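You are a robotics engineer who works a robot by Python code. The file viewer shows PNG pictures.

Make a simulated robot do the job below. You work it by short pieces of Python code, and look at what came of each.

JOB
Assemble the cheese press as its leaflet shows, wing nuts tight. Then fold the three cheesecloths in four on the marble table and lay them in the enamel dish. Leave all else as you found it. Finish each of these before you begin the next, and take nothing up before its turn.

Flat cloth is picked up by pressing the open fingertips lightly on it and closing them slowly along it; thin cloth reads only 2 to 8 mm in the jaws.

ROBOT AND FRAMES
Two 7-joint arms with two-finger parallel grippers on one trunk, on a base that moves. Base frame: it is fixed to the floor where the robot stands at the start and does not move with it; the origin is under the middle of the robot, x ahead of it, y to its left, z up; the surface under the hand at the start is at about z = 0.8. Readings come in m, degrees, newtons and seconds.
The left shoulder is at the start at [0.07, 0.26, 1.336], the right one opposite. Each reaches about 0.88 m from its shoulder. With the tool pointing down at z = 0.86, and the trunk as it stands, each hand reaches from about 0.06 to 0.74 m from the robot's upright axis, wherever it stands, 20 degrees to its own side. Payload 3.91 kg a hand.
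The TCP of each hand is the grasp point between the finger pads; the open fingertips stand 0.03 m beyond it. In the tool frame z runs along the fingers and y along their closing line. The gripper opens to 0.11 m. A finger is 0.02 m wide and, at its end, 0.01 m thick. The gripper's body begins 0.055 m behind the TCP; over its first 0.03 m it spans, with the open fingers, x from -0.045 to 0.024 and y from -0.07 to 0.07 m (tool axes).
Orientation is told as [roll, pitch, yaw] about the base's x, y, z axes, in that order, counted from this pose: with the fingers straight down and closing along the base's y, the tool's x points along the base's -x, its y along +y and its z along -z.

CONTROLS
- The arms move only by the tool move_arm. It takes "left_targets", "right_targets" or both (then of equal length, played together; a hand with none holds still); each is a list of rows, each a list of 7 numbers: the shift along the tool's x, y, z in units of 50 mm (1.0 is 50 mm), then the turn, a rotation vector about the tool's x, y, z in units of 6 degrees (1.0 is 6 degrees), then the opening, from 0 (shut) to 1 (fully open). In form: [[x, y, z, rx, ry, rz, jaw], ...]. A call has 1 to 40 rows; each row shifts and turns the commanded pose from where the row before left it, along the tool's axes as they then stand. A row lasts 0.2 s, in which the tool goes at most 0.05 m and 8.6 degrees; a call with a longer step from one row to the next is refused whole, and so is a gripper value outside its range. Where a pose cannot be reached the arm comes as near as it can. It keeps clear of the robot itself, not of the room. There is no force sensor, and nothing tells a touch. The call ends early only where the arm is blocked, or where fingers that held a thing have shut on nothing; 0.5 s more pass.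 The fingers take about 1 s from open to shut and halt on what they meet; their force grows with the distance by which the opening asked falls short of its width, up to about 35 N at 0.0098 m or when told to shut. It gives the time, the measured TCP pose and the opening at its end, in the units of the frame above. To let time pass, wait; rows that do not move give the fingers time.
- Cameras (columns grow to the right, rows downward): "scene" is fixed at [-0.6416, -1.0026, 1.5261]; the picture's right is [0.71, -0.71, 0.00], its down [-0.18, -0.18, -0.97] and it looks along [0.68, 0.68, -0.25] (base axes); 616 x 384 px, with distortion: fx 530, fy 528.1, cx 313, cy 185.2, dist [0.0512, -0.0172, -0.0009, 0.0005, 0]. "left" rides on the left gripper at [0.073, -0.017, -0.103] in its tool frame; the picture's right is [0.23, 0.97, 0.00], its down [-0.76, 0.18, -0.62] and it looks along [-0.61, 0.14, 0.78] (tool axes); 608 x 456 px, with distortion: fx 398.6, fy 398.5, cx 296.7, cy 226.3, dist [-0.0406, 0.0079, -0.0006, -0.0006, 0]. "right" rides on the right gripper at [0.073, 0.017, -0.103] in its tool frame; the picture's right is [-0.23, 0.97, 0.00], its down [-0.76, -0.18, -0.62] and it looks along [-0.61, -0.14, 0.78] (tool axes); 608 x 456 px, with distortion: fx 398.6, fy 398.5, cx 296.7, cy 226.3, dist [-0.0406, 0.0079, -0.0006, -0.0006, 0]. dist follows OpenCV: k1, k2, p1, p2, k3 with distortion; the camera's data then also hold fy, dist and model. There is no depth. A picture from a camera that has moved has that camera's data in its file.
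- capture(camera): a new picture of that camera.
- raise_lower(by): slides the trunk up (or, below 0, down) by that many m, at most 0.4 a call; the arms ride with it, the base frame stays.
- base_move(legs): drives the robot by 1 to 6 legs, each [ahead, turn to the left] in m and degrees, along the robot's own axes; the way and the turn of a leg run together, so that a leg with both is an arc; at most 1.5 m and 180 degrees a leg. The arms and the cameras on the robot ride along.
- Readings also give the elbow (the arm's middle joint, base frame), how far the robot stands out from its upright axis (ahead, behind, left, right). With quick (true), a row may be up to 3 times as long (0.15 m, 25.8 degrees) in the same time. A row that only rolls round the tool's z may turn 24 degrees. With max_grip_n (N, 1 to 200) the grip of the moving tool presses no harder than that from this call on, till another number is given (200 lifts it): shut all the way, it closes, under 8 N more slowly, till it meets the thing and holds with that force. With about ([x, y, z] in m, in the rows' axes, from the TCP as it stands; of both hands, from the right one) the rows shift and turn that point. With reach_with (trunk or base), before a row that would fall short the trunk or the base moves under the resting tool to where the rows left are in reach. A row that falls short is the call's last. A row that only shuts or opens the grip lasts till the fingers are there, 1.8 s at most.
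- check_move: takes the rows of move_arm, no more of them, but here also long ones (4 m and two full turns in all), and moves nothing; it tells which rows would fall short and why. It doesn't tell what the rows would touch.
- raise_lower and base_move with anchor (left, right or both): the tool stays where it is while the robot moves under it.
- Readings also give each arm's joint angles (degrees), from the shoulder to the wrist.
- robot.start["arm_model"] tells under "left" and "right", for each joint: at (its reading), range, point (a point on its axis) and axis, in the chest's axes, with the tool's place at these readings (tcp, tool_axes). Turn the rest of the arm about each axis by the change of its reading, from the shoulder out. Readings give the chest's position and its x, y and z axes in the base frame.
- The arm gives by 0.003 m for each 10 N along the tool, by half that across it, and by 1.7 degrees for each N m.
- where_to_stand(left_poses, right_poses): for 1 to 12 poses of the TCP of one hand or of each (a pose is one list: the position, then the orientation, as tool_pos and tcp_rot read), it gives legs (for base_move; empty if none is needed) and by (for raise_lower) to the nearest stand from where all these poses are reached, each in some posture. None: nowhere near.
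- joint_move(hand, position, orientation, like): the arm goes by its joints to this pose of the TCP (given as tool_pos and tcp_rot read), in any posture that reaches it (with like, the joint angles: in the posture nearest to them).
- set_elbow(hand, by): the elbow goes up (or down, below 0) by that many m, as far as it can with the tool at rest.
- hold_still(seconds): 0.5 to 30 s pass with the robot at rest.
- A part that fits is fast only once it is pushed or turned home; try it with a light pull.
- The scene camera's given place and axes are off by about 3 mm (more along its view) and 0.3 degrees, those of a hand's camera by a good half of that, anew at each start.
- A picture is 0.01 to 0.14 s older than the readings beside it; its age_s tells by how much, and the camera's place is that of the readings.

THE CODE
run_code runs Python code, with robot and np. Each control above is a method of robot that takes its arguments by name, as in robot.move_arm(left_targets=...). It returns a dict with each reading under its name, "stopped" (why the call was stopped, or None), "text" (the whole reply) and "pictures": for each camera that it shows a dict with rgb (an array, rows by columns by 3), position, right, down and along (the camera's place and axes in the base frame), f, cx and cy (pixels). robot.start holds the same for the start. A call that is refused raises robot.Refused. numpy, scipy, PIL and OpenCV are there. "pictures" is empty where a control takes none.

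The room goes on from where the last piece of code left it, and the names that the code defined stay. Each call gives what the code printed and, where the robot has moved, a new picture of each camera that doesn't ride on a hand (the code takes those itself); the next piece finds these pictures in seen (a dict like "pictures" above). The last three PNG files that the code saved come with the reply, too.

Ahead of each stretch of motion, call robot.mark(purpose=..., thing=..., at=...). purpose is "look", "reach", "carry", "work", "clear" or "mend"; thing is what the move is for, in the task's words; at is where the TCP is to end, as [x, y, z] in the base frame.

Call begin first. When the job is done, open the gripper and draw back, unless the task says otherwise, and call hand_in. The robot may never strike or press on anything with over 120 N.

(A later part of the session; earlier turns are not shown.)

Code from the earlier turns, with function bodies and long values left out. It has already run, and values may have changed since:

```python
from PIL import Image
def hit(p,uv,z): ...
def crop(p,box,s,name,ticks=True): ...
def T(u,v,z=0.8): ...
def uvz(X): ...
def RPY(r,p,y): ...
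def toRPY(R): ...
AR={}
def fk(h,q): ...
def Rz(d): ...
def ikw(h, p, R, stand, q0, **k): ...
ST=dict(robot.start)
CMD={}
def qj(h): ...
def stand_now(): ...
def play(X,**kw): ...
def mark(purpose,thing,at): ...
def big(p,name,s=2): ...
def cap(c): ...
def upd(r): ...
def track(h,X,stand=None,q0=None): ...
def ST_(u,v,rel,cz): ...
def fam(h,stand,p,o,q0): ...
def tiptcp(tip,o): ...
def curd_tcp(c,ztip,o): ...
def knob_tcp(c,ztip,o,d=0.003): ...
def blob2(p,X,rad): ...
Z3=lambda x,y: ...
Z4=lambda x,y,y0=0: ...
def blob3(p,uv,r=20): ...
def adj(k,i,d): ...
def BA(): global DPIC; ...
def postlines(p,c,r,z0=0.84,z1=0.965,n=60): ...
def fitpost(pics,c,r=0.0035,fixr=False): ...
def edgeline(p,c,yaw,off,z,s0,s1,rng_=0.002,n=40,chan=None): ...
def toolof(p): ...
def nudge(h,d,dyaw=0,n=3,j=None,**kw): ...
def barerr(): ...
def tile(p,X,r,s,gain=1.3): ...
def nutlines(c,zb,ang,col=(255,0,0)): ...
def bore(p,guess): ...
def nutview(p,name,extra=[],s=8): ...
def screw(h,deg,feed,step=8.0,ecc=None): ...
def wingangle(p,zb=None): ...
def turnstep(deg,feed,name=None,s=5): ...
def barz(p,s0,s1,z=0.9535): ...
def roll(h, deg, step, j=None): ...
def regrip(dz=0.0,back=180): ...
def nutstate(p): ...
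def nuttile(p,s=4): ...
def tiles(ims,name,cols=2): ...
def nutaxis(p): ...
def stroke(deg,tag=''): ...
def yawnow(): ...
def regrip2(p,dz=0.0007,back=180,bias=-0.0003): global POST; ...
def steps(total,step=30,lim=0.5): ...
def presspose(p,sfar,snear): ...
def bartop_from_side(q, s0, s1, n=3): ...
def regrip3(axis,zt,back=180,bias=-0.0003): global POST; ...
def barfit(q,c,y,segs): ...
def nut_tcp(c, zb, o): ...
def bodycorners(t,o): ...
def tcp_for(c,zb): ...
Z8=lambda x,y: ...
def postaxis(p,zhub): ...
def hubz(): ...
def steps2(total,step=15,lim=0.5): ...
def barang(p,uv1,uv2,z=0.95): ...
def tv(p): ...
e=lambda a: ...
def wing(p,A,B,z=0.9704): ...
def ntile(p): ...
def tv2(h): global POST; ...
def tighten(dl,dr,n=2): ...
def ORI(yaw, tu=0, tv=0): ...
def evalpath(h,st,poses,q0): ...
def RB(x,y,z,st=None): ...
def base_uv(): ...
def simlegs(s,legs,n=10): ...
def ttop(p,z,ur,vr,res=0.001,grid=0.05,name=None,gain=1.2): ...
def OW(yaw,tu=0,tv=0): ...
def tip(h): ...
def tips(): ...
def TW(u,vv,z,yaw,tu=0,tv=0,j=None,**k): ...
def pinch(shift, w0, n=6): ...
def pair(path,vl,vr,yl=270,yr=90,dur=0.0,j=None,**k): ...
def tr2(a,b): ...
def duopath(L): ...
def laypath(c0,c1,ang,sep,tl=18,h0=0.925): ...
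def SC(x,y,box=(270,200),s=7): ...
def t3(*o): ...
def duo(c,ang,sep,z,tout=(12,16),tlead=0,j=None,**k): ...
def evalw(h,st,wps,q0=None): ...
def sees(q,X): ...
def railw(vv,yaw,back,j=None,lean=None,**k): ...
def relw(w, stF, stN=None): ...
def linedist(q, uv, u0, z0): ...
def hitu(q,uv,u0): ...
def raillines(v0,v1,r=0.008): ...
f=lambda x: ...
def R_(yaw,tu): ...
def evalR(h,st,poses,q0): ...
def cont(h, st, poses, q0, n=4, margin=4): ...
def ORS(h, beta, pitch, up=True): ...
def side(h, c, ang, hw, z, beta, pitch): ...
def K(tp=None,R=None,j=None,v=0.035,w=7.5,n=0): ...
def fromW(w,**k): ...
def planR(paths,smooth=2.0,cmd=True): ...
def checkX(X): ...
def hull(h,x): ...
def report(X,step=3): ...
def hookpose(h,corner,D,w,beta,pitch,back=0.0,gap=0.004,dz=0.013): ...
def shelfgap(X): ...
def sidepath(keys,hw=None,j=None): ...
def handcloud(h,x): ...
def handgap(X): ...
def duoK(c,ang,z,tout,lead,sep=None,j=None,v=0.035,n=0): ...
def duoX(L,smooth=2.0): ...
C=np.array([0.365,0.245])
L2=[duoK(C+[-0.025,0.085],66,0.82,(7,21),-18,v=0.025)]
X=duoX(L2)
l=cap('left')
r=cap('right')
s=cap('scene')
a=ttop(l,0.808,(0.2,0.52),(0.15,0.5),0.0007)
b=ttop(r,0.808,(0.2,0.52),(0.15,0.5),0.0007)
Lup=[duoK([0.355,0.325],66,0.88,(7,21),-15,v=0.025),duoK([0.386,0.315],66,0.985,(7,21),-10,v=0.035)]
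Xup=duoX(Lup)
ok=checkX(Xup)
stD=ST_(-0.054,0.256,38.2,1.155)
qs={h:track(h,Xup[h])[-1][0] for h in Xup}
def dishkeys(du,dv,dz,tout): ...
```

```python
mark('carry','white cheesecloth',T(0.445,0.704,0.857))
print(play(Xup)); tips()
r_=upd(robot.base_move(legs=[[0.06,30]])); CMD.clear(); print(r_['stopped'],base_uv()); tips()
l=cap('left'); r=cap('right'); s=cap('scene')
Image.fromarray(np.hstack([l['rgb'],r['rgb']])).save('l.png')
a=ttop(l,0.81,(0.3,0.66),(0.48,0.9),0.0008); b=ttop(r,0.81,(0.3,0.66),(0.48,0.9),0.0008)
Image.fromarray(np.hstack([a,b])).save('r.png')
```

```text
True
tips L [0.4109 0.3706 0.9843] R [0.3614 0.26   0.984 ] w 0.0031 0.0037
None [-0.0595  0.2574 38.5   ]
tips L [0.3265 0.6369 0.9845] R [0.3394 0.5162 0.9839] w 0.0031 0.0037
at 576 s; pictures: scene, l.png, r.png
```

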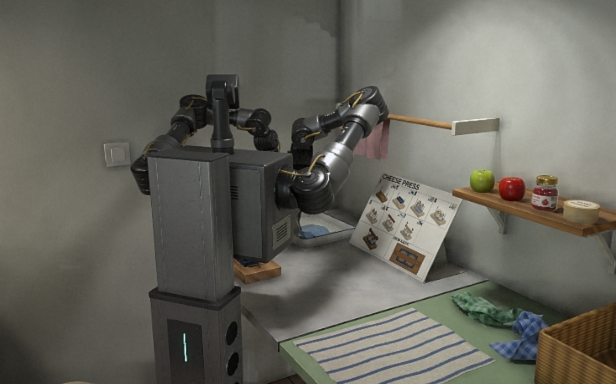

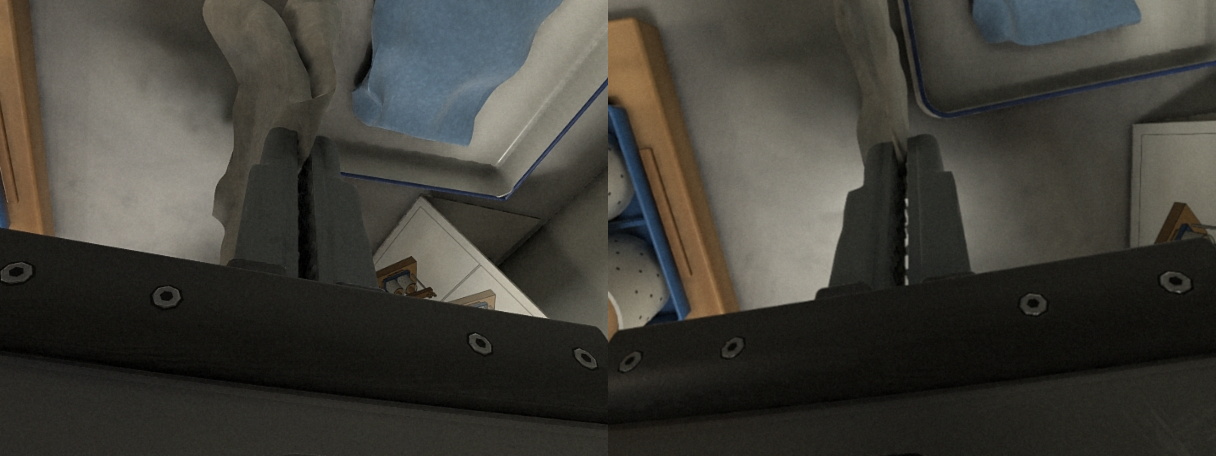

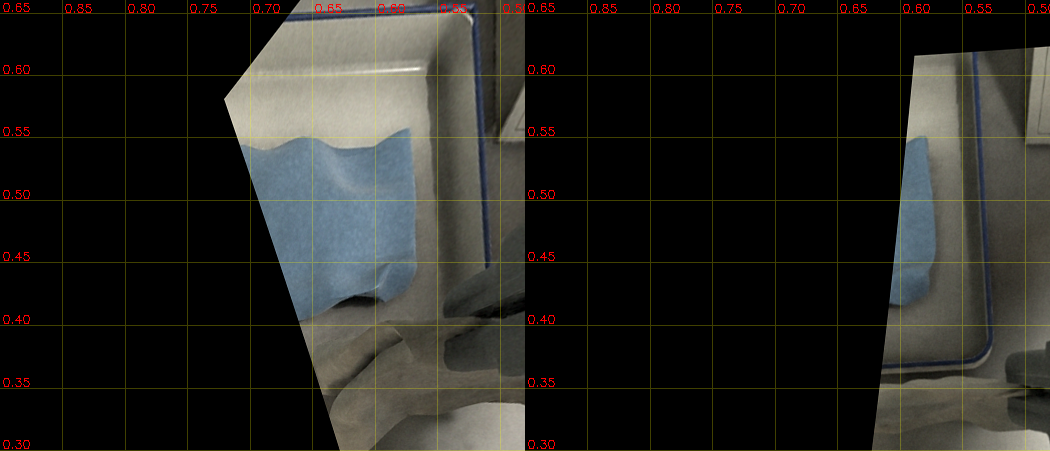

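```python
du,dv,to=0.022,0.028,(5,23)
ks=[duoK([0.44,0.655],96,0.985,(6,22),-20),duoK([0.535+du,0.687+dv],96,0.962,to,-33,v=0.03),duoK([0.548+du,0.689+dv],96,0.930,to,-35,v=0.02),duoK([0.525+du,0.686+dv],96,0.902,to,-34,v=0.02),duoK([0.442+du,0.677+dv],96,0.839,to,-22,v=0.02),duoK([0.43+du,0.676+dv],96,0.831,to,-19,v=0.012)]
X=duoX(ks); ok=checkX(X); report(X,2); print(handgap(X).min())
for h in X:
    tr=track(h,X[h]); J=np.array([[uvz(p) for p in t[2]] for t in tr]); print(h,'max u',J[:,3:,0].max(0).round(3),'max v',J[:,3:,1].max(0).round(3))
```

```text
21 rows: every row is in reach
left hand u 0.234 0.571 v 0.592 0.884 z min 0.827 | elbow u max 0.15 v 0.71 0.77 ik 0.0
right hand u 0.252 0.596 v 0.426 0.696 z min 0.824 | elbow u max 0.45 v 0.25 0.33 ik 0.0
0.043
left max u [0.157 0.385 0.434 0.465] max v [0.774 0.761 0.781 0.78 ]
right max u [0.454 0.436 0.46  0.488] max v [0.335 0.538 0.563 0.586]
at 576 s; pictures: scene
```

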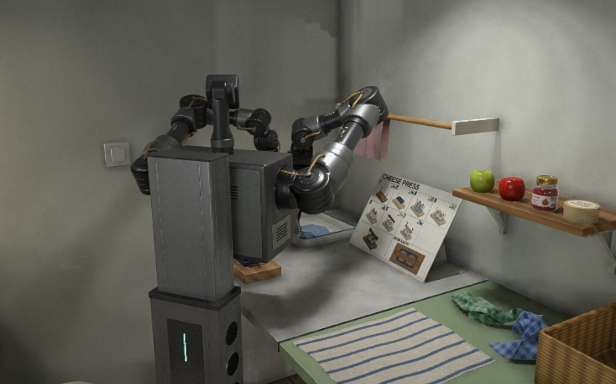

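```python
mark('carry','white cheesecloth',T(0.43+du,0.676+dv,0.859))
print(play(X)); tips()
l=cap('left'); r=cap('right')
Image.fromarray(np.hstack([l['rgb'],r['rgb']])).save('l.png')
a=ttop(l,0.82,(0.3,0.66),(0.48,0.9),0.0008); b=ttop(r,0.82,(0.3,0.66),(0.48,0.9),0.0008)
Image.fromarray(np.hstack([a,b])).save('r.png')
```

```text
True
tips L [0.4457 0.7643 0.8301] R [0.4583 0.6447 0.831 ] w 0.0031 0.0037
at 581 s; pictures: scene, l.png, r.png
```

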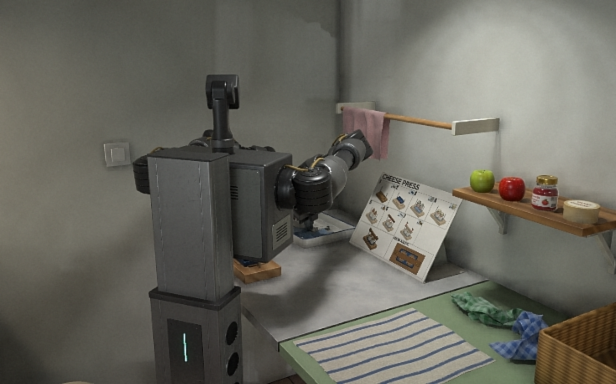

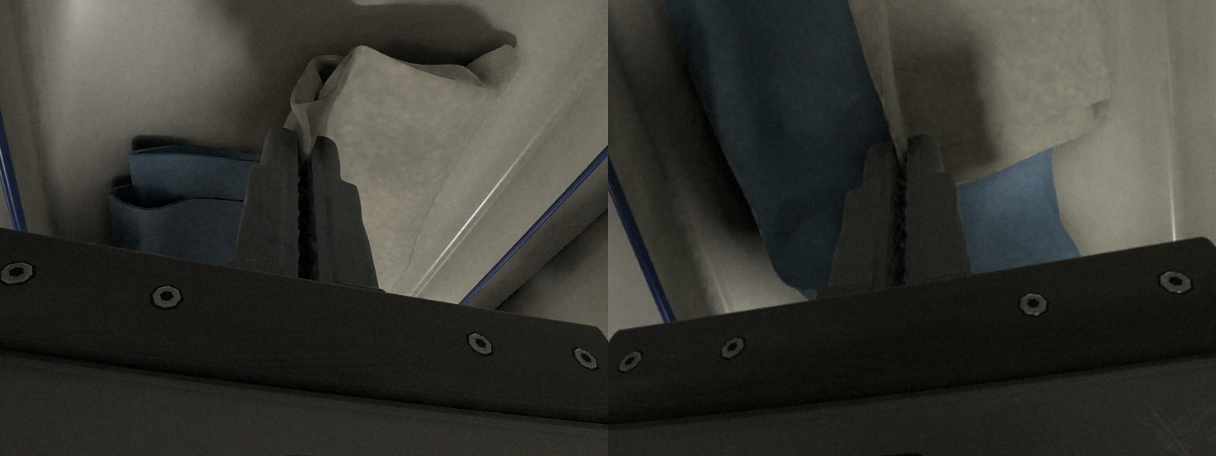

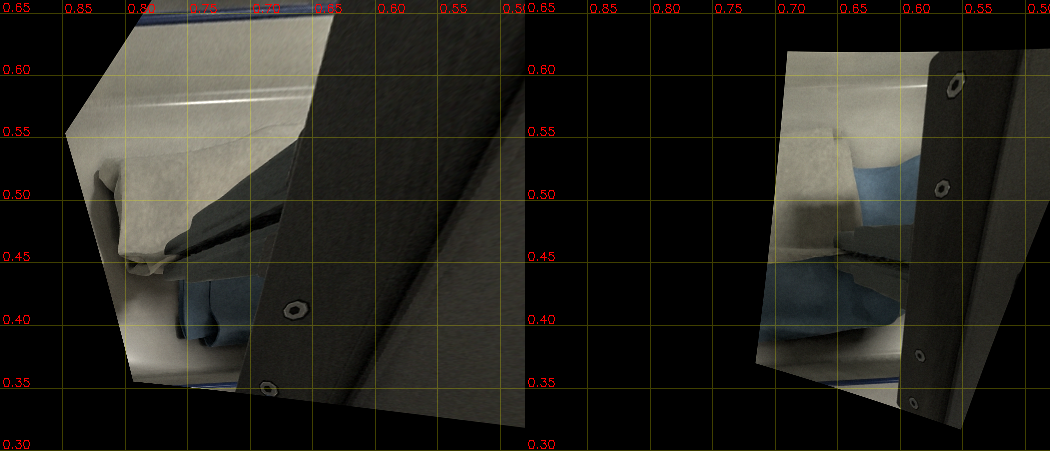

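```python
cE=np.array([0.43+du,0.676+dv])
ks=[duoK(cE+[-0.002,0],96,0.832,to,-19,j=0.2,n=3),duoK(cE+[-0.022,-0.002],96,0.862,to,-19,j=0.25,v=0.016),duoK(cE+[-0.04,-0.02],96,0.95,(6,22),-18,j=0.4,v=0.03)]
X=duoX(ks,smooth=1.0); ok=checkX(X); report(X,2)
if ok:
    mark('clear','white cheesecloth',T(*(cE+[-0.04,-0.02]),0.978)); print(play(X)); tips()
l=cap('left'); r=cap('right'); s=cap('scene')
Image.fromarray(np.hstack([l['rgb'],r['rgb']])).save('l.png')
a=ttop(l,0.82,(0.3,0.66),(0.48,0.9),0.0008); b=ttop(r,0.82,(0.3,0.66),(0.48,0.9),0.0008)
Image.fromarray(np.hstack([a,b])).save('r.png')
```

```text
10 rows: every row is in reach
left hand u 0.301 0.487 v 0.697 0.877 z min 0.825 | elbow u max 0.12 v 0.76 0.78 ik 0.0
right hand u 0.318 0.508 v 0.534 0.687 z min 0.822 | elbow u max 0.46 v 0.31 0.33 ik 0.0
True
tips L [0.4055 0.7444 0.9494] R [0.4187 0.6243 0.9495] w 0.0442 0.0445
at 584 s; pictures: scene, l.png, r.png
```

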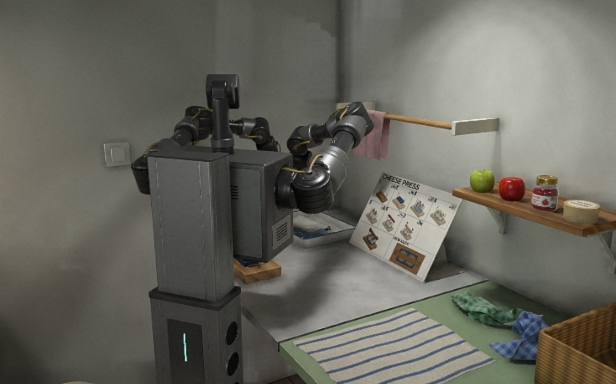

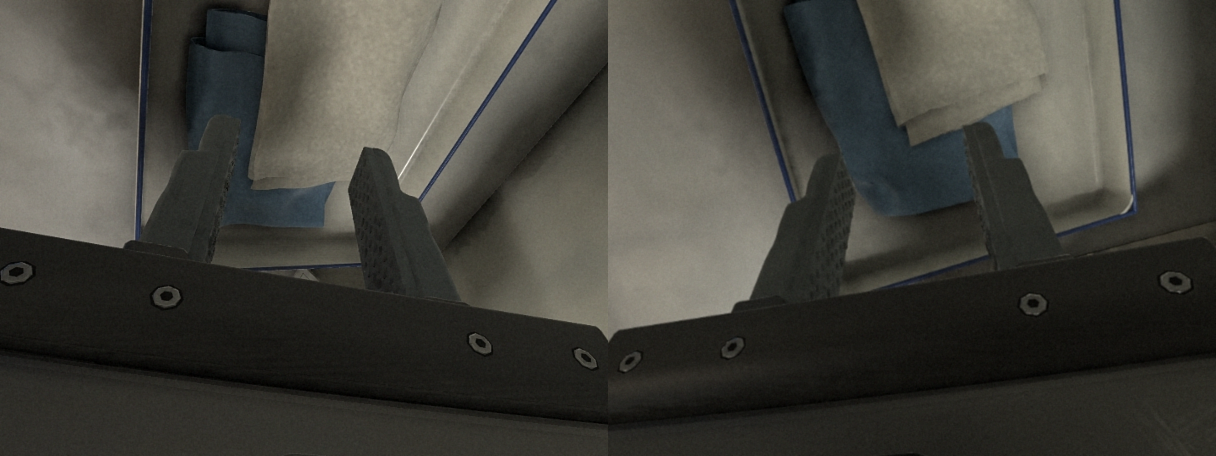

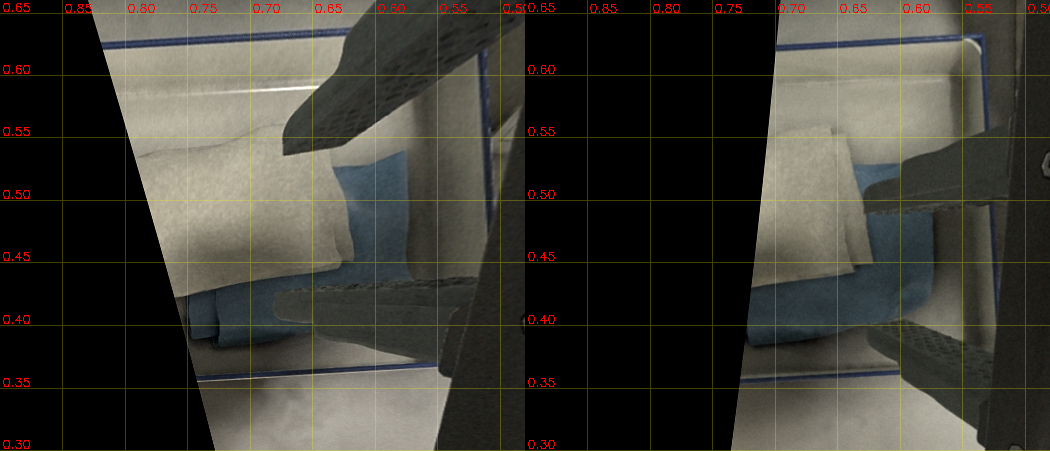

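```python
print(AR['left']['rg'].round(0).tolist()); print(qj('left'),qj('right'))
def selfmotion(h,st,tp,R,q0,step=4,n=40):
    p=T(*tp)-0.03*R[:,2]; q,e_,pts=ikw(h,p,R,st,q0,margin=2,it=300)
    if e_>1e-3: return []
    out=[(q,pts)]
    for sgn in (1,-1):
        qq=q.copy(); prev=None; seq=[]
        for i in range(n):
            x,Rr,P,axs=fk(h,qq); J=np.vstack([np.cross(axs,x-P).T,0.2*axs.T]); nv=np.linalg.svd(J)[2][-1]
            if prev is None: nv=nv*np.sign(nv[0])*sgn
            elif nv@prev<0: nv=-nv
            prev=nv; q2,e_,pts=ikw(h,p,R,st,qq+step*nv,margin=2,it=40)
            if e_>1e-3 or np.abs(q2-qq).max()<0.5: break
            qq=q2; seq.append((qq.copy(),pts))
        out=out+seq if sgn==1 else seq[::-1]+out
    return out
def showsm(h,st,tp,R,q0,k=5):
    o=selfmotion(h,st,tp,R,q0)
    if not o: print('   none'); return
    for i in np.unique(np.linspace(0,len(o)-1,k).round().astype(int)):
        q,pts=o[i]; print('  ',q.round(0).astype(int).tolist(),'el',uvz(pts[3]).round(2),'J5',uvz(pts[4]).round(2))
qL=np.array([130,30,-95,100,-50,40,10.]); 
for st in [(-0.06,0.257,8.5,1.30),(-0.06,0.257,22,1.30),(-0.10,0.245,15,1.30)]:
    print(st)
    for be,pi_ in [(35,8),(30,25)]:
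        tp,R=hookpose('left',(0.586,0.615,1.142),0.02,0.09,be,pi_); print(' ',be,pi_,np.round(tp,3)); showsm('left',ST_(*st),tp,R,qL)
```

```text
[[-66.0, 170.0], [-23.0, 147.0], [-147.0, 147.0], [2.0, 144.0], [-84.0, 84.0], [-115.0, 115.0], [-172.0, 172.0]]
[ 108.6   14.8 -113.    76.2  -56.8   17.5   34.8] [ 114.     5.3 -114.4   99.2  -57.6   -7.5  -53.2]
(-0.06, 0.257, 8.5, 1.3)
  35 8 [0.58  0.568 1.159]
   [35, 24, 4, 99, -63, -15, -125] el [0.17 0.71 1.04] J5 [0.35 0.75 1.18]
   [41, 45, -29, 102, -33, -5, -112] el [0.13 0.81 1.11] J5 [0.34 0.74 1.19]
   [60, 56, -67, 103, -8, -2, -102] el [0.13 0.85 1.19] J5 [0.34 0.74 1.19]
   [87, 57, -109, 103, 14, -3, -92] el [0.16 0.86 1.28] J5 [0.34 0.74 1.19]
   [106, 47, -145, 102, 37, -6, -82] el [0.19 0.83 1.35] J5 [0.34 0.75 1.19]
  30 25 [0.586 0.568 1.164]
   [46, 23, 2, 98, -82, -29, -102] el [0.22 0.71 1.08] J5 [0.37 0.74 1.26]
   [53, 44, -31, 102, -53, -16, -92] el [0.17 0.81 1.15] J5 [0.36 0.73 1.27]
   [73, 54, -69, 104, -30, -10, -81] el [0.16 0.85 1.24] J5 [0.36 0.73 1.27]
   [98, 55, -109, 105, -9, -7, -72] el [0.17 0.85 1.32] J5 [0.36 0.73 1.27]
   [118, 45, -145, 105, 14, -8, -62] el [0.19 0.82 1.41] J5 [0.36 0.72 1.28]
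(-0.06, 0.257, 22, 1.3)
  35 8 [0.58  0.568 1.159]
   [45, 5, 0, 81, -69, -19, -140] el [0.16 0.67 1.06] J5 [0.35 0.75 1.17]
   [52, 25, -35, 87, -40, -3, -122] el [0.12 0.76 1.1 ] J5 [0.34 0.74 1.19]
   [67, 35, -71, 89, -13, 3, -104] el [0.12 0.82 1.18] J5 [0.34 0.74 1.19]
   [87, 35, -108, 89, 13, 3, -88] el [0.14 0.83 1.27] J5 [0.34 0.73 1.19]
   [103, 24, -145, 86, 41, -3, -70] el [0.18 0.78 1.36] J5 [0.34 0.74 1.19]
  30 25 [0.586 0.568 1.164]
   [54, 4, -1, 80, -80, -35, -119] el [0.2  0.67 1.1 ] J5 [0.37 0.74 1.24]
   [61, 22, -35, 85, -57, -16, -104] el [0.16 0.76 1.15] J5 [0.36 0.73 1.26]
   [77, 33, -71, 89, -33, -5, -87] el [0.14 0.81 1.23] J5 [0.36 0.72 1.27]
   [98, 33, -111, 90, -5, 0, -70] el [0.15 0.82 1.33] J5 [0.35 0.72 1.27]
   [113, 22, -145, 90, 22, -2, -52] el [0.17 0.77 1.42] J5 [0.35 0.72 1.27]
(-0.1, 0.245, 15, 1.3)
  35 8 [0.58  0.568 1.159]
   [46, 13, 1, 79, -65, -16, -139] el [0.15 0.67 1.07] J5 [0.35 0.75 1.18]
   [51, 31, -32, 84, -39, -1, -122] el [0.12 0.76 1.11] J5 [0.34 0.74 1.19]
   [66, 41, -68, 86, -13, 6, -104] el [0.11 0.81 1.19] J5 [0.34 0.73 1.19]
   [87, 42, -109, 86, 14, 5, -87] el [0.13 0.81 1.28] J5 [0.34 0.73 1.19]
   [103, 32, -145, 84, 40, -1, -70] el [0.17 0.78 1.35] J5 [0.34 0.74 1.19]
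  30 25 [0.586 0.568 1.164]
   [55, 12, 0, 77, -77, -32, -120] el [0.19 0.67 1.11] J5 [0.37 0.74 1.24]
   [61, 29, -34, 83, -55, -13, -104] el [0.15 0.76 1.16] J5 [0.36 0.73 1.27]
   [77, 40, -71, 86, -31, -2, -87] el [0.14 0.8  1.24] J5 [0.35 0.72 1.27]
   [97, 40, -109, 88, -7, 2, -71] el [0.14 0.81 1.33] J5 [0.35 0.72 1.27]
   [113, 30, -145, 87, 19, 0, -54] el [0.17 0.76 1.41] J5 [0.35 0.72 1.27]
at 584 s; pictures: none, as the robot has not moved
```

```python
def arc(st,d,a):
    u,v,h=st[:3]; h0=np.radians(h); h1=np.radians(h+a)
    if abs(a)<1e-6: return (u+d*np.cos(h0),v+d*np.sin(h0),h)
    Rr=d/np.radians(a); return (u+Rr*(np.sin(h1)-np.sin(h0)),v-Rr*(np.cos(h1)-np.cos(h0)),h+a)
b0=(-0.0595,0.2574,38.5)
PL=(0.586,0.618,1.142); PR=(0.586,0.362,1.142)
def pinkposes(h):
    cn=PL if h=='left' else PR
    P=[hookpose(h,cn,0.02,0.09,35,10,back=0.06),hookpose(h,cn,0.02,0.09,35,8)]
    for c,z,be,pi_ in [((0.53,0.485),1.175,37,22),((0.44,0.46),1.30,38,55),((0.33,0.38),1.46,36,82)]:
        P.append(side(h,c,3,0.104,z,be,pi_))
    return P
for d,a in [(-0.085,-26),(-0.11,-24),(-0.11,-20),(-0.13,-26)]:
    st=arc(b0,d,a); print(d,a,np.round(st,3))
    for h in ('left','right'): evalR(h,ST_(*st,1.30),pinkposes(h),qj(h))
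print(uvz(np.zeros(3)), {k:ST[k] for k in ST if 'out' in k or 'stands' in k})
```

```text
-0.085 -26 [-0.136  0.221 12.5  ]
   l ok  [98, 48, -126, 86, 23, 11, -78] el [0.08 0.81 1.32] J5 [0.28 0.76 1.21] J6 [0.35 0.73 1.2 ]
   l ok  [93, 40, -123, 76, 25, 10, -77] el [0.13 0.77 1.3 ] J5 [0.33 0.73 1.19] J6 [0.4  0.7  1.18]
   l ok  [105, 48, -127, 90, 9, 10, -69] el [0.08 0.8  1.36] J5 [0.29 0.75 1.26] J6 [0.35 0.71 1.24]
   l ok  [133, 45, -127, 93, -26, 35, -39] el [0.04 0.78 1.48] J5 [0.26 0.71 1.48] J6 [0.33 0.69 1.44]
   l ok  [151, 30, -124, 82, -46, 71, -19] el [0.01 0.69 1.59] J5 [0.22 0.6  1.66] J6 [0.29 0.61 1.64]
   r ok  [100, 17, -124, 107, 12, -62, -66] el [ 0.37 -0.02  1.35] J5 [0.37 0.18 1.23] J6 [0.35 0.25 1.2 ]
   r ok  [97, 12, -124, 92, 12, -55, -65] el [0.37 0.01 1.33] J5 [0.4  0.21 1.21] J6 [0.4  0.28 1.18]
   r ok  [99, 21, -110, 105, -14, -47, -49] el [ 0.36 -0.05  1.35] J5 [0.38 0.17 1.28] J6 [0.38 0.24 1.24]
   r ok  [118, 23, -90, 106, -56, -6, -3] el [ 0.32 -0.07  1.47] J5 [0.33 0.17 1.5 ] J6 [0.35 0.22 1.44]
   r ok  [137, 26, -81, 92, -73, 40, 7] el [ 0.25 -0.1   1.56] J5 [0.26 0.1  1.67] J6 [0.32 0.15 1.64]
-0.11 -24 [-0.157  0.209 14.5  ]
   l ok  [96, 42, -126, 76, 25, 16, -74] el [0.08 0.78 1.31] J5 [0.28 0.76 1.21] J6 [0.35 0.73 1.2 ]
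   l ok  [91, 33, -123, 65, 26, 16, -73] el [0.12 0.74 1.29] J5 [0.33 0.72 1.19] J6 [0.4  0.7  1.18]
   l ok  [104, 41, -128, 81, 12, 15, -65] el [0.07 0.78 1.35] J5 [0.28 0.74 1.26] J6 [0.35 0.71 1.24]
   l ok  [131, 39, -129, 85, -20, 40, -38] el [0.03 0.75 1.49] J5 [0.26 0.7  1.47] J6 [0.33 0.69 1.44]
   l ok  [149, 25, -128, 74, -40, 75, -20] el [0.   0.66 1.59] J5 [0.22 0.6  1.66] J6 [0.29 0.61 1.64]
   r ok  [99, 18, -122, 103, 10, -60, -65] el [ 0.35 -0.03  1.34] J5 [0.36 0.18 1.23] J6 [0.35 0.25 1.2 ]
   r ok  [96, 13, -123, 88, 10, -52, -65] el [0.35 0.01 1.33] J5 [0.4  0.21 1.21] J6 [0.4  0.28 1.18]
   r ok  [99, 22, -110, 101, -14, -45, -50] el [ 0.35 -0.05  1.35] J5 [0.38 0.17 1.28] J6 [0.38 0.24 1.24]
   r ok  [117, 24, -91, 102, -56, -6, -6] el [ 0.32 -0.07  1.46] J5 [0.33 0.17 1.5 ] J6 [0.35 0.22 1.44]
   r ok  [136, 26, -82, 88, -75, 39, 3] el [ 0.24 -0.1   1.56] J5 [0.27 0.1  1.68] J6 [0.32 0.15 1.64]
-0.11 -20 [-0.156  0.205 18.5  ]
   l ok  [95, 35, -125, 70, 26, 18, -72] el [0.07 0.76 1.31] J5 [0.28 0.76 1.2 ] J6 [0.35 0.73 1.2 ]
   l ok  [90, 26, -122, 58, 27, 19, -70] el [0.11 0.72 1.28] J5 [0.33 0.72 1.19] J6 [0.4  0.7  1.18]
   l ok  [102, 35, -128, 76, 14, 17, -63] el [0.07 0.76 1.35] J5 [0.28 0.74 1.26] J6 [0.35 0.71 1.24]
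   l ok  [128, 33, -129, 81, -16, 42, -37] el [0.03 0.74 1.49] J5 [0.26 0.7  1.47] J6 [0.33 0.69 1.44]
   l ok  [147, 21, -128, 70, -35, 78, -18] el [-0.    0.65  1.59] J5 [0.22 0.6  1.65] J6 [0.29 0.61 1.64]
   r ok  [101, 22, -125, 107, 12, -63, -65] el [ 0.37 -0.02  1.35] J5 [0.37 0.18 1.23] J6 [0.35 0.25 1.2 ]
   r ok  [98, 17, -125, 93, 12, -56, -64] el [0.37 0.01 1.33] J5 [0.4  0.21 1.21] J6 [0.4  0.28 1.18]
   r ok  [100, 27, -111, 105, -14, -48, -48] el [ 0.37 -0.05  1.35] J5 [0.38 0.18 1.28] J6 [0.38 0.24 1.24]
   r ok  [119, 28, -93, 106, -57, -7, -3] el [ 0.33 -0.07  1.47] J5 [0.33 0.17 1.5 ] J6 [0.35 0.22 1.44]
   r ok  [138, 30, -84, 92, -74, 39, 7] el [ 0.26 -0.1   1.56] J5 [0.27 0.1  1.67] J6 [0.32 0.15 1.64]
-0.13 -26 [-0.176  0.202 12.5  ]
   l ok  [95, 43, -126, 72, 25, 18, -73] el [0.07 0.77 1.31] J5 [0.28 0.76 1.21] J6 [0.35 0.73 1.2 ]
   l ok  [90, 34, -123, 61, 27, 18, -71] el [0.12 0.73 1.29] J5 [0.33 0.72 1.19] J6 [0.4  0.7  1.18]
   l ok  [104, 42, -128, 78, 13, 17, -65] el [0.07 0.77 1.35] J5 [0.28 0.74 1.26] J6 [0.35 0.71 1.24]
   l ok  [131, 40, -131, 82, -20, 41, -39] el [0.03 0.74 1.48] J5 [0.26 0.7  1.47] J6 [0.33 0.69 1.44]
   l ok  [149, 25, -132, 71, -40, 77, -22] el [0.   0.65 1.59] J5 [0.22 0.6  1.66] J6 [0.29 0.61 1.64]
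   r ok  [98, 16, -120, 97, 7, -55, -65] el [ 0.33 -0.03  1.33] J5 [0.36 0.18 1.23] J6 [0.35 0.25 1.2 ]
   r ok  [94, 9, -120, 80, 9, -47, -65] el [0.32 0.01 1.31] J5 [0.39 0.21 1.21] J6 [0.4  0.28 1.18]
   r ok  [98, 18, -109, 94, -13, -40, -52] el [ 0.33 -0.05  1.34] J5 [0.37 0.17 1.28] J6 [0.38 0.24 1.24]
   r ok  [115, 20, -89, 95, -56, -5, -12] el [ 0.3  -0.06  1.45] J5 [0.33 0.17 1.49] J6 [0.35 0.22 1.44]
   r ok  [134, 21, -81, 80, -78, 38, -3] el [ 0.23 -0.08  1.56] J5 [0.26 0.11 1.68] J6 [0.32 0.15 1.64]
[-0.1669  0.0433  0.    ] {'stands out': [0.7, 0.28, 0.41, 0.33], "left joints allow a turn about the tool's z of": [220.0, -150.0], "right joints allow a turn about the tool's z of": [230.0, -130.0]}
at 584 s; pictures: none, as the robot has not moved
```

```python
mark('reach','pink cheesecloth',T(0.53,0.49,1.165))
r_=upd(robot.base_move(legs=[[-0.11,-24]])); CMD.clear(); print(r_['stopped'],base_uv()); tips()
r_=upd(robot.raise_lower(by=0.145)); CMD.clear(); print(r_['stopped'],stand_now()); tips()
def prepose(h,back=0.075,j=0.09/0.11):
    tp,R=hookpose(h,PL if h=='left' else PR,0.02,0.09,35,10,back=back); return K(tp,R,j,v=0.035,w=7.5)
X=planR({h:[prepose(h)] for h in ('left','right')}); ok=checkX(X); report(X,1); print(handgap(X))
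s=cap('scene'); crop(s,(320,90,420,180),8,'s.png')
```

```text
None [-0.157   0.2066 14.6   ]
tips L [0.4642 0.4629 0.9498] R [0.4269 0.3479 0.9502] w 0.0442 0.0445
None (0.0552, 0.1578, -0.4, 1.3)
tips L [0.4652 0.4641 1.0933] R [0.4281 0.3494 1.0944] w 0.0442 0.0445
18 rows: every row is in reach
left hand u 0.348 0.553 v 0.418 0.738 z min 1.082 | elbow u max 0.18 v 0.63 0.79 ik 0.0
right hand u 0.309 0.553 v 0.226 0.411 z min 1.081 | elbow u max 0.36 v -0.05 0.06 ik 0.0
[0.045 0.047 0.053 0.06  0.071 0.08  0.095 0.105 0.105 0.108 0.113 0.117
 0.119 0.123 0.128 0.134 0.142 0.148 0.15 ]
at 588 s; pictures: scene, s.png
```

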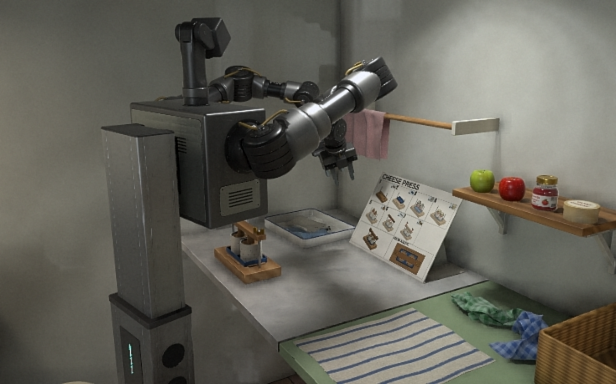

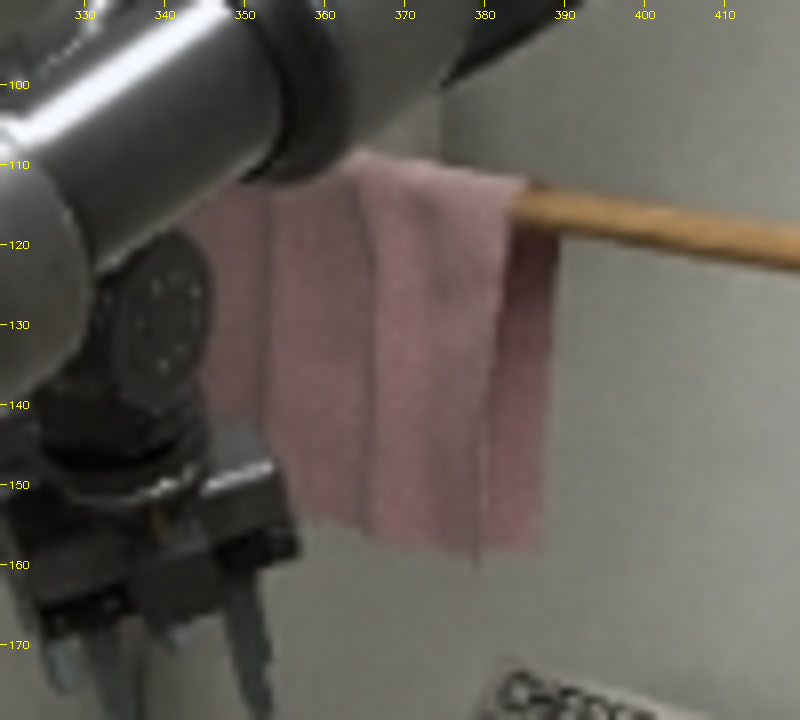

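```python
print(play(X)); tips(); print(qj('left'),qj('right'), uvz(np.array(ST['left elbow'])) if 'left elbow' in ST else [k for k in ST])
l=cap('left'); r=cap('right'); s=cap('scene')
big(l,'l.png'); big(r,'r.png'); crop(s,(310,90,420,190),8,'s.png')
```

```text
True
tips L [0.5194 0.6143 1.1707] R [0.5197 0.3654 1.1704] w 0.0901 0.0894
[  95.4   45.5 -122.5   79.2   21.6   16.1  -77.3] [  99.    20.2 -122.6  107.2   13.6  -62.5  -69. ] ['stopped', 'text', 't', 'left_tool_pos', 'left_tcp_rot', 'left_width', 'left_joint angles', 'left_elbow', 'right_tool_pos', 'right_tcp_rot', 'right_width', 'right_joint angles', 'right_elbow', 'trunk travel left (down, up)', 'robot x, y, heading', 'stands out', 'chest position', 'chest axes', 'pictures', 'arm_model', "left joints allow a turn about the tool's z of", 'taken', "right joints allow a turn about the tool's z of", 'stopped in row 4 (left hand)', 'stopped in row 8 (left hand)']
at 593 s; pictures: scene, l.png, r.png, s.png
```

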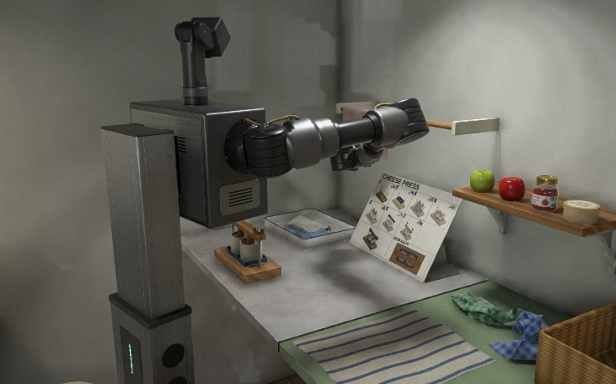

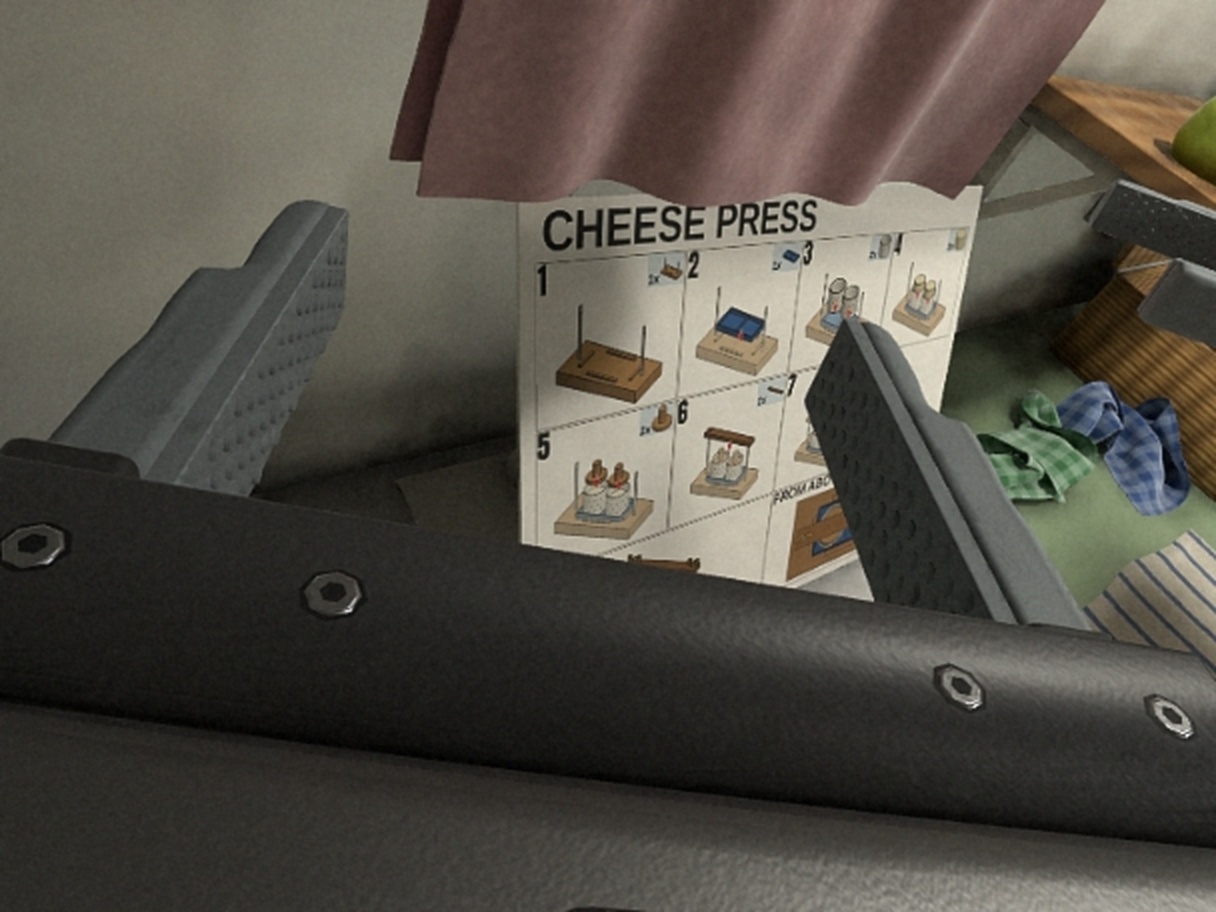

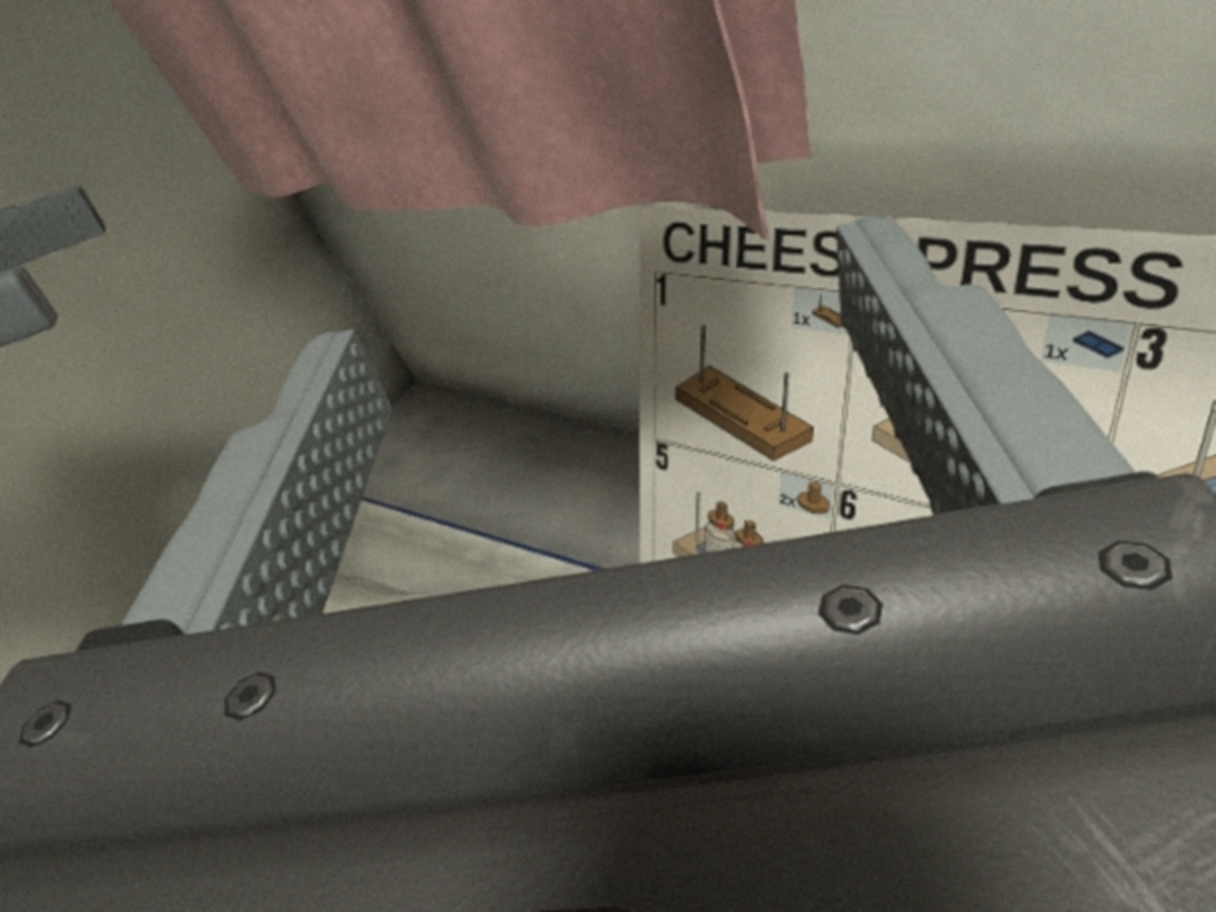

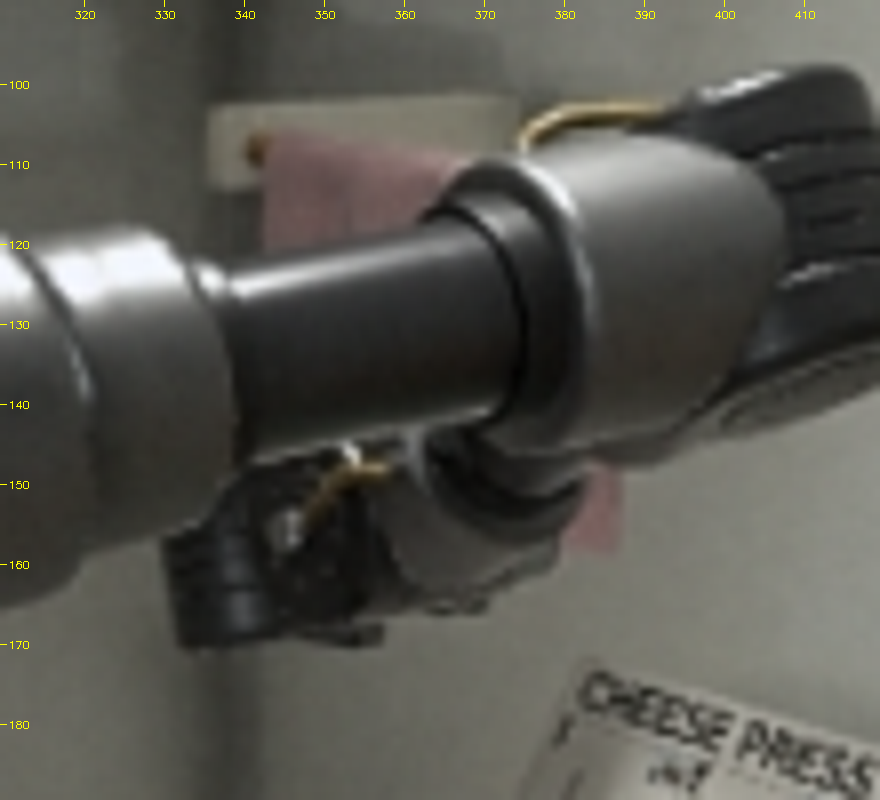

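```python
print('elbows',uvz(np.array(ST['left_elbow'])),uvz(np.array(ST['right_elbow'])))
print('FR',t3((l,(478.7,98.7)),(r,(382.2,117.2))))
print('FL',t3((l,(208.7,97.2)),(r,(123.7,94.7))))
for z in (1.138,1.142,1.146):
    print(z,'BL',uvz(hit(l,(194.7,79.2),z)),'BR',uvz(hit(r,(404.2,77.7),z)),'FL',uvz(hit(l,(208.7,97.2),z)))
print('BR',t3((s,(387,158)),(r,(404.2,77.7))))
z=1.142
hl=np.array([uvz(hit(l,(x/2,y/2),z)) for x,y in [(418,195),(470,198),(520,201),(555,195),(600,178),(640,190),(680,205),(720,203),(760,195),(790,191),(830,204),(855,204),(885,181),(915,184),(958,198)]]); print(hl.round(3))
hr=np.array([uvz(hit(r,(x/2,y/2),z)) for x,y in [(765,235),(740,218),(715,204),(660,204),(610,212),(560,222),(525,224),(495,207),(430,209),(345,208),(325,186),(285,195),(262,194),(248,190)]]); print(hr.round(3))
a=np.array(Image.fromarray(l['rgb'][30:130,170:330]).resize((800,500),Image.BICUBIC)); b=np.array(Image.fromarray(r['rgb'][30:130,270:430]).resize((800,500),Image.BICUBIC))
Image.fromarray(np.clip(np.hstack([a,b])*1.4,0,255).astype(np.uint8)).save('l.png')
```

```text
elbows [0.0597 0.7935 1.311 ] [ 0.3545 -0.0365  1.342 ]
FR (array([0.5841, 0.3656, 1.1429]), [0.0002, 0.0002])
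FL (array([0.5931, 0.613 , 1.145 ]), [0.0006, 0.0006])
1.138 BL [0.6211 0.6077 1.138 ] BR [0.6269 0.3722 1.138 ] FL [0.604  0.6068 1.138 ]
1.142 BL [0.6149 0.6109 1.142 ] BR [0.6205 0.369  1.142 ] FL [0.5983 0.6101 1.142 ]
1.146 BL [0.6086 0.6142 1.146 ] BR [0.6141 0.3658 1.146 ] FL [0.5926 0.6134 1.146 ]
BR (array([0.6148, 0.3641, 1.1494]), [0.0034, 0.0034])
[[0.598 0.61  1.142]
 [0.596 0.596 1.142]
 [0.594 0.581 1.142]
 [0.596 0.568 1.142]
 [0.604 0.547 1.142]
 [0.597 0.535 1.142]
 [0.588 0.525 1.142]
 [0.588 0.507 1.142]
 [0.592 0.484 1.142]
 [0.594 0.466 1.142]
 [0.585 0.452 1.142]
 [0.584 0.438 1.142]
 [0.598 0.402 1.142]
 [0.596 0.383 1.142]
 [0.585 0.363 1.142]]
[[0.585 0.366 1.142]
 [0.591 0.376 1.142]
 [0.597 0.386 1.142]
 [0.596 0.404 1.142]
 [0.591 0.418 1.142]
 [0.585 0.433 1.142]
 [0.583 0.446 1.142]
 [0.591 0.464 1.142]
 [0.588 0.493 1.142]
 [0.586 0.539 1.142]
 [0.6   0.567 1.142]
 [0.593 0.587 1.142]
 [0.593 0.605 1.142]
 [0.596 0.62  1.142]]
at 593 s; pictures: l.png
```

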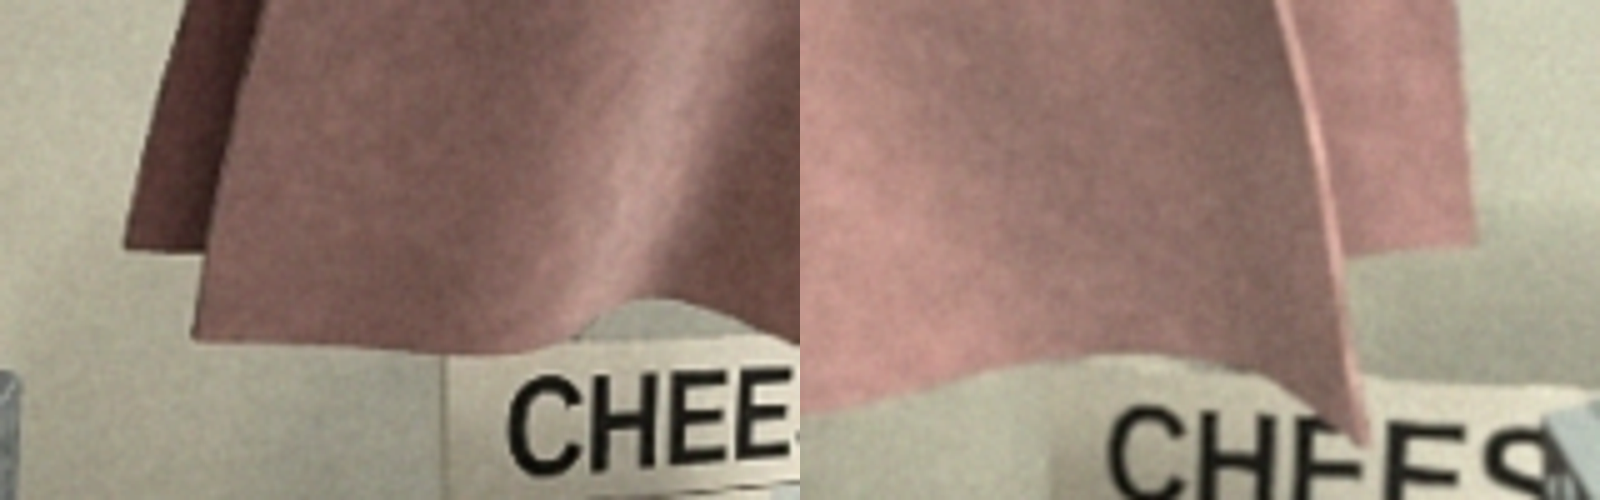

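```python
PL=(0.595,0.612,1.144); PR=(0.584,0.3656,1.143); jo=0.09/0.11
def hk(h,back,v): 
    tp,R=hookpose(h,PL if h=='left' else PR,0.02 if h=='left' else 0.023,0.09,35,8,back=back,gap=0.005 if h=='left' else 0.004); return K(tp,R,jo,v=v)
X=planR({h:[hk(h,0.045,0.02),hk(h,0.0,0.012)] for h in ('left','right')},smooth=1.0); ok=checkX(X); report(X,1)
if ok:
    mark('reach','pink cheesecloth',T(0.56,0.49,1.163)); print(play(X)); tips()
l=cap('left'); r=cap('right')
big(l,'l.png'); big(r,'r.png')
```

```text
7 rows: every row is in reach
left hand u 0.38 0.622 v 0.521 0.738 z min 1.12 | elbow u max 0.12 v 0.74 0.79 ik 0.0
right hand u 0.38 0.614 v 0.242 0.46 z min 1.119 | elbow u max 0.36 v -0.04 0.01 ik 0.0
True
tips L [0.588  0.5656 1.1614] R [0.5804 0.4138 1.1598] w 0.0901 0.0894
at 595 s; pictures: scene, l.png, r.png
```

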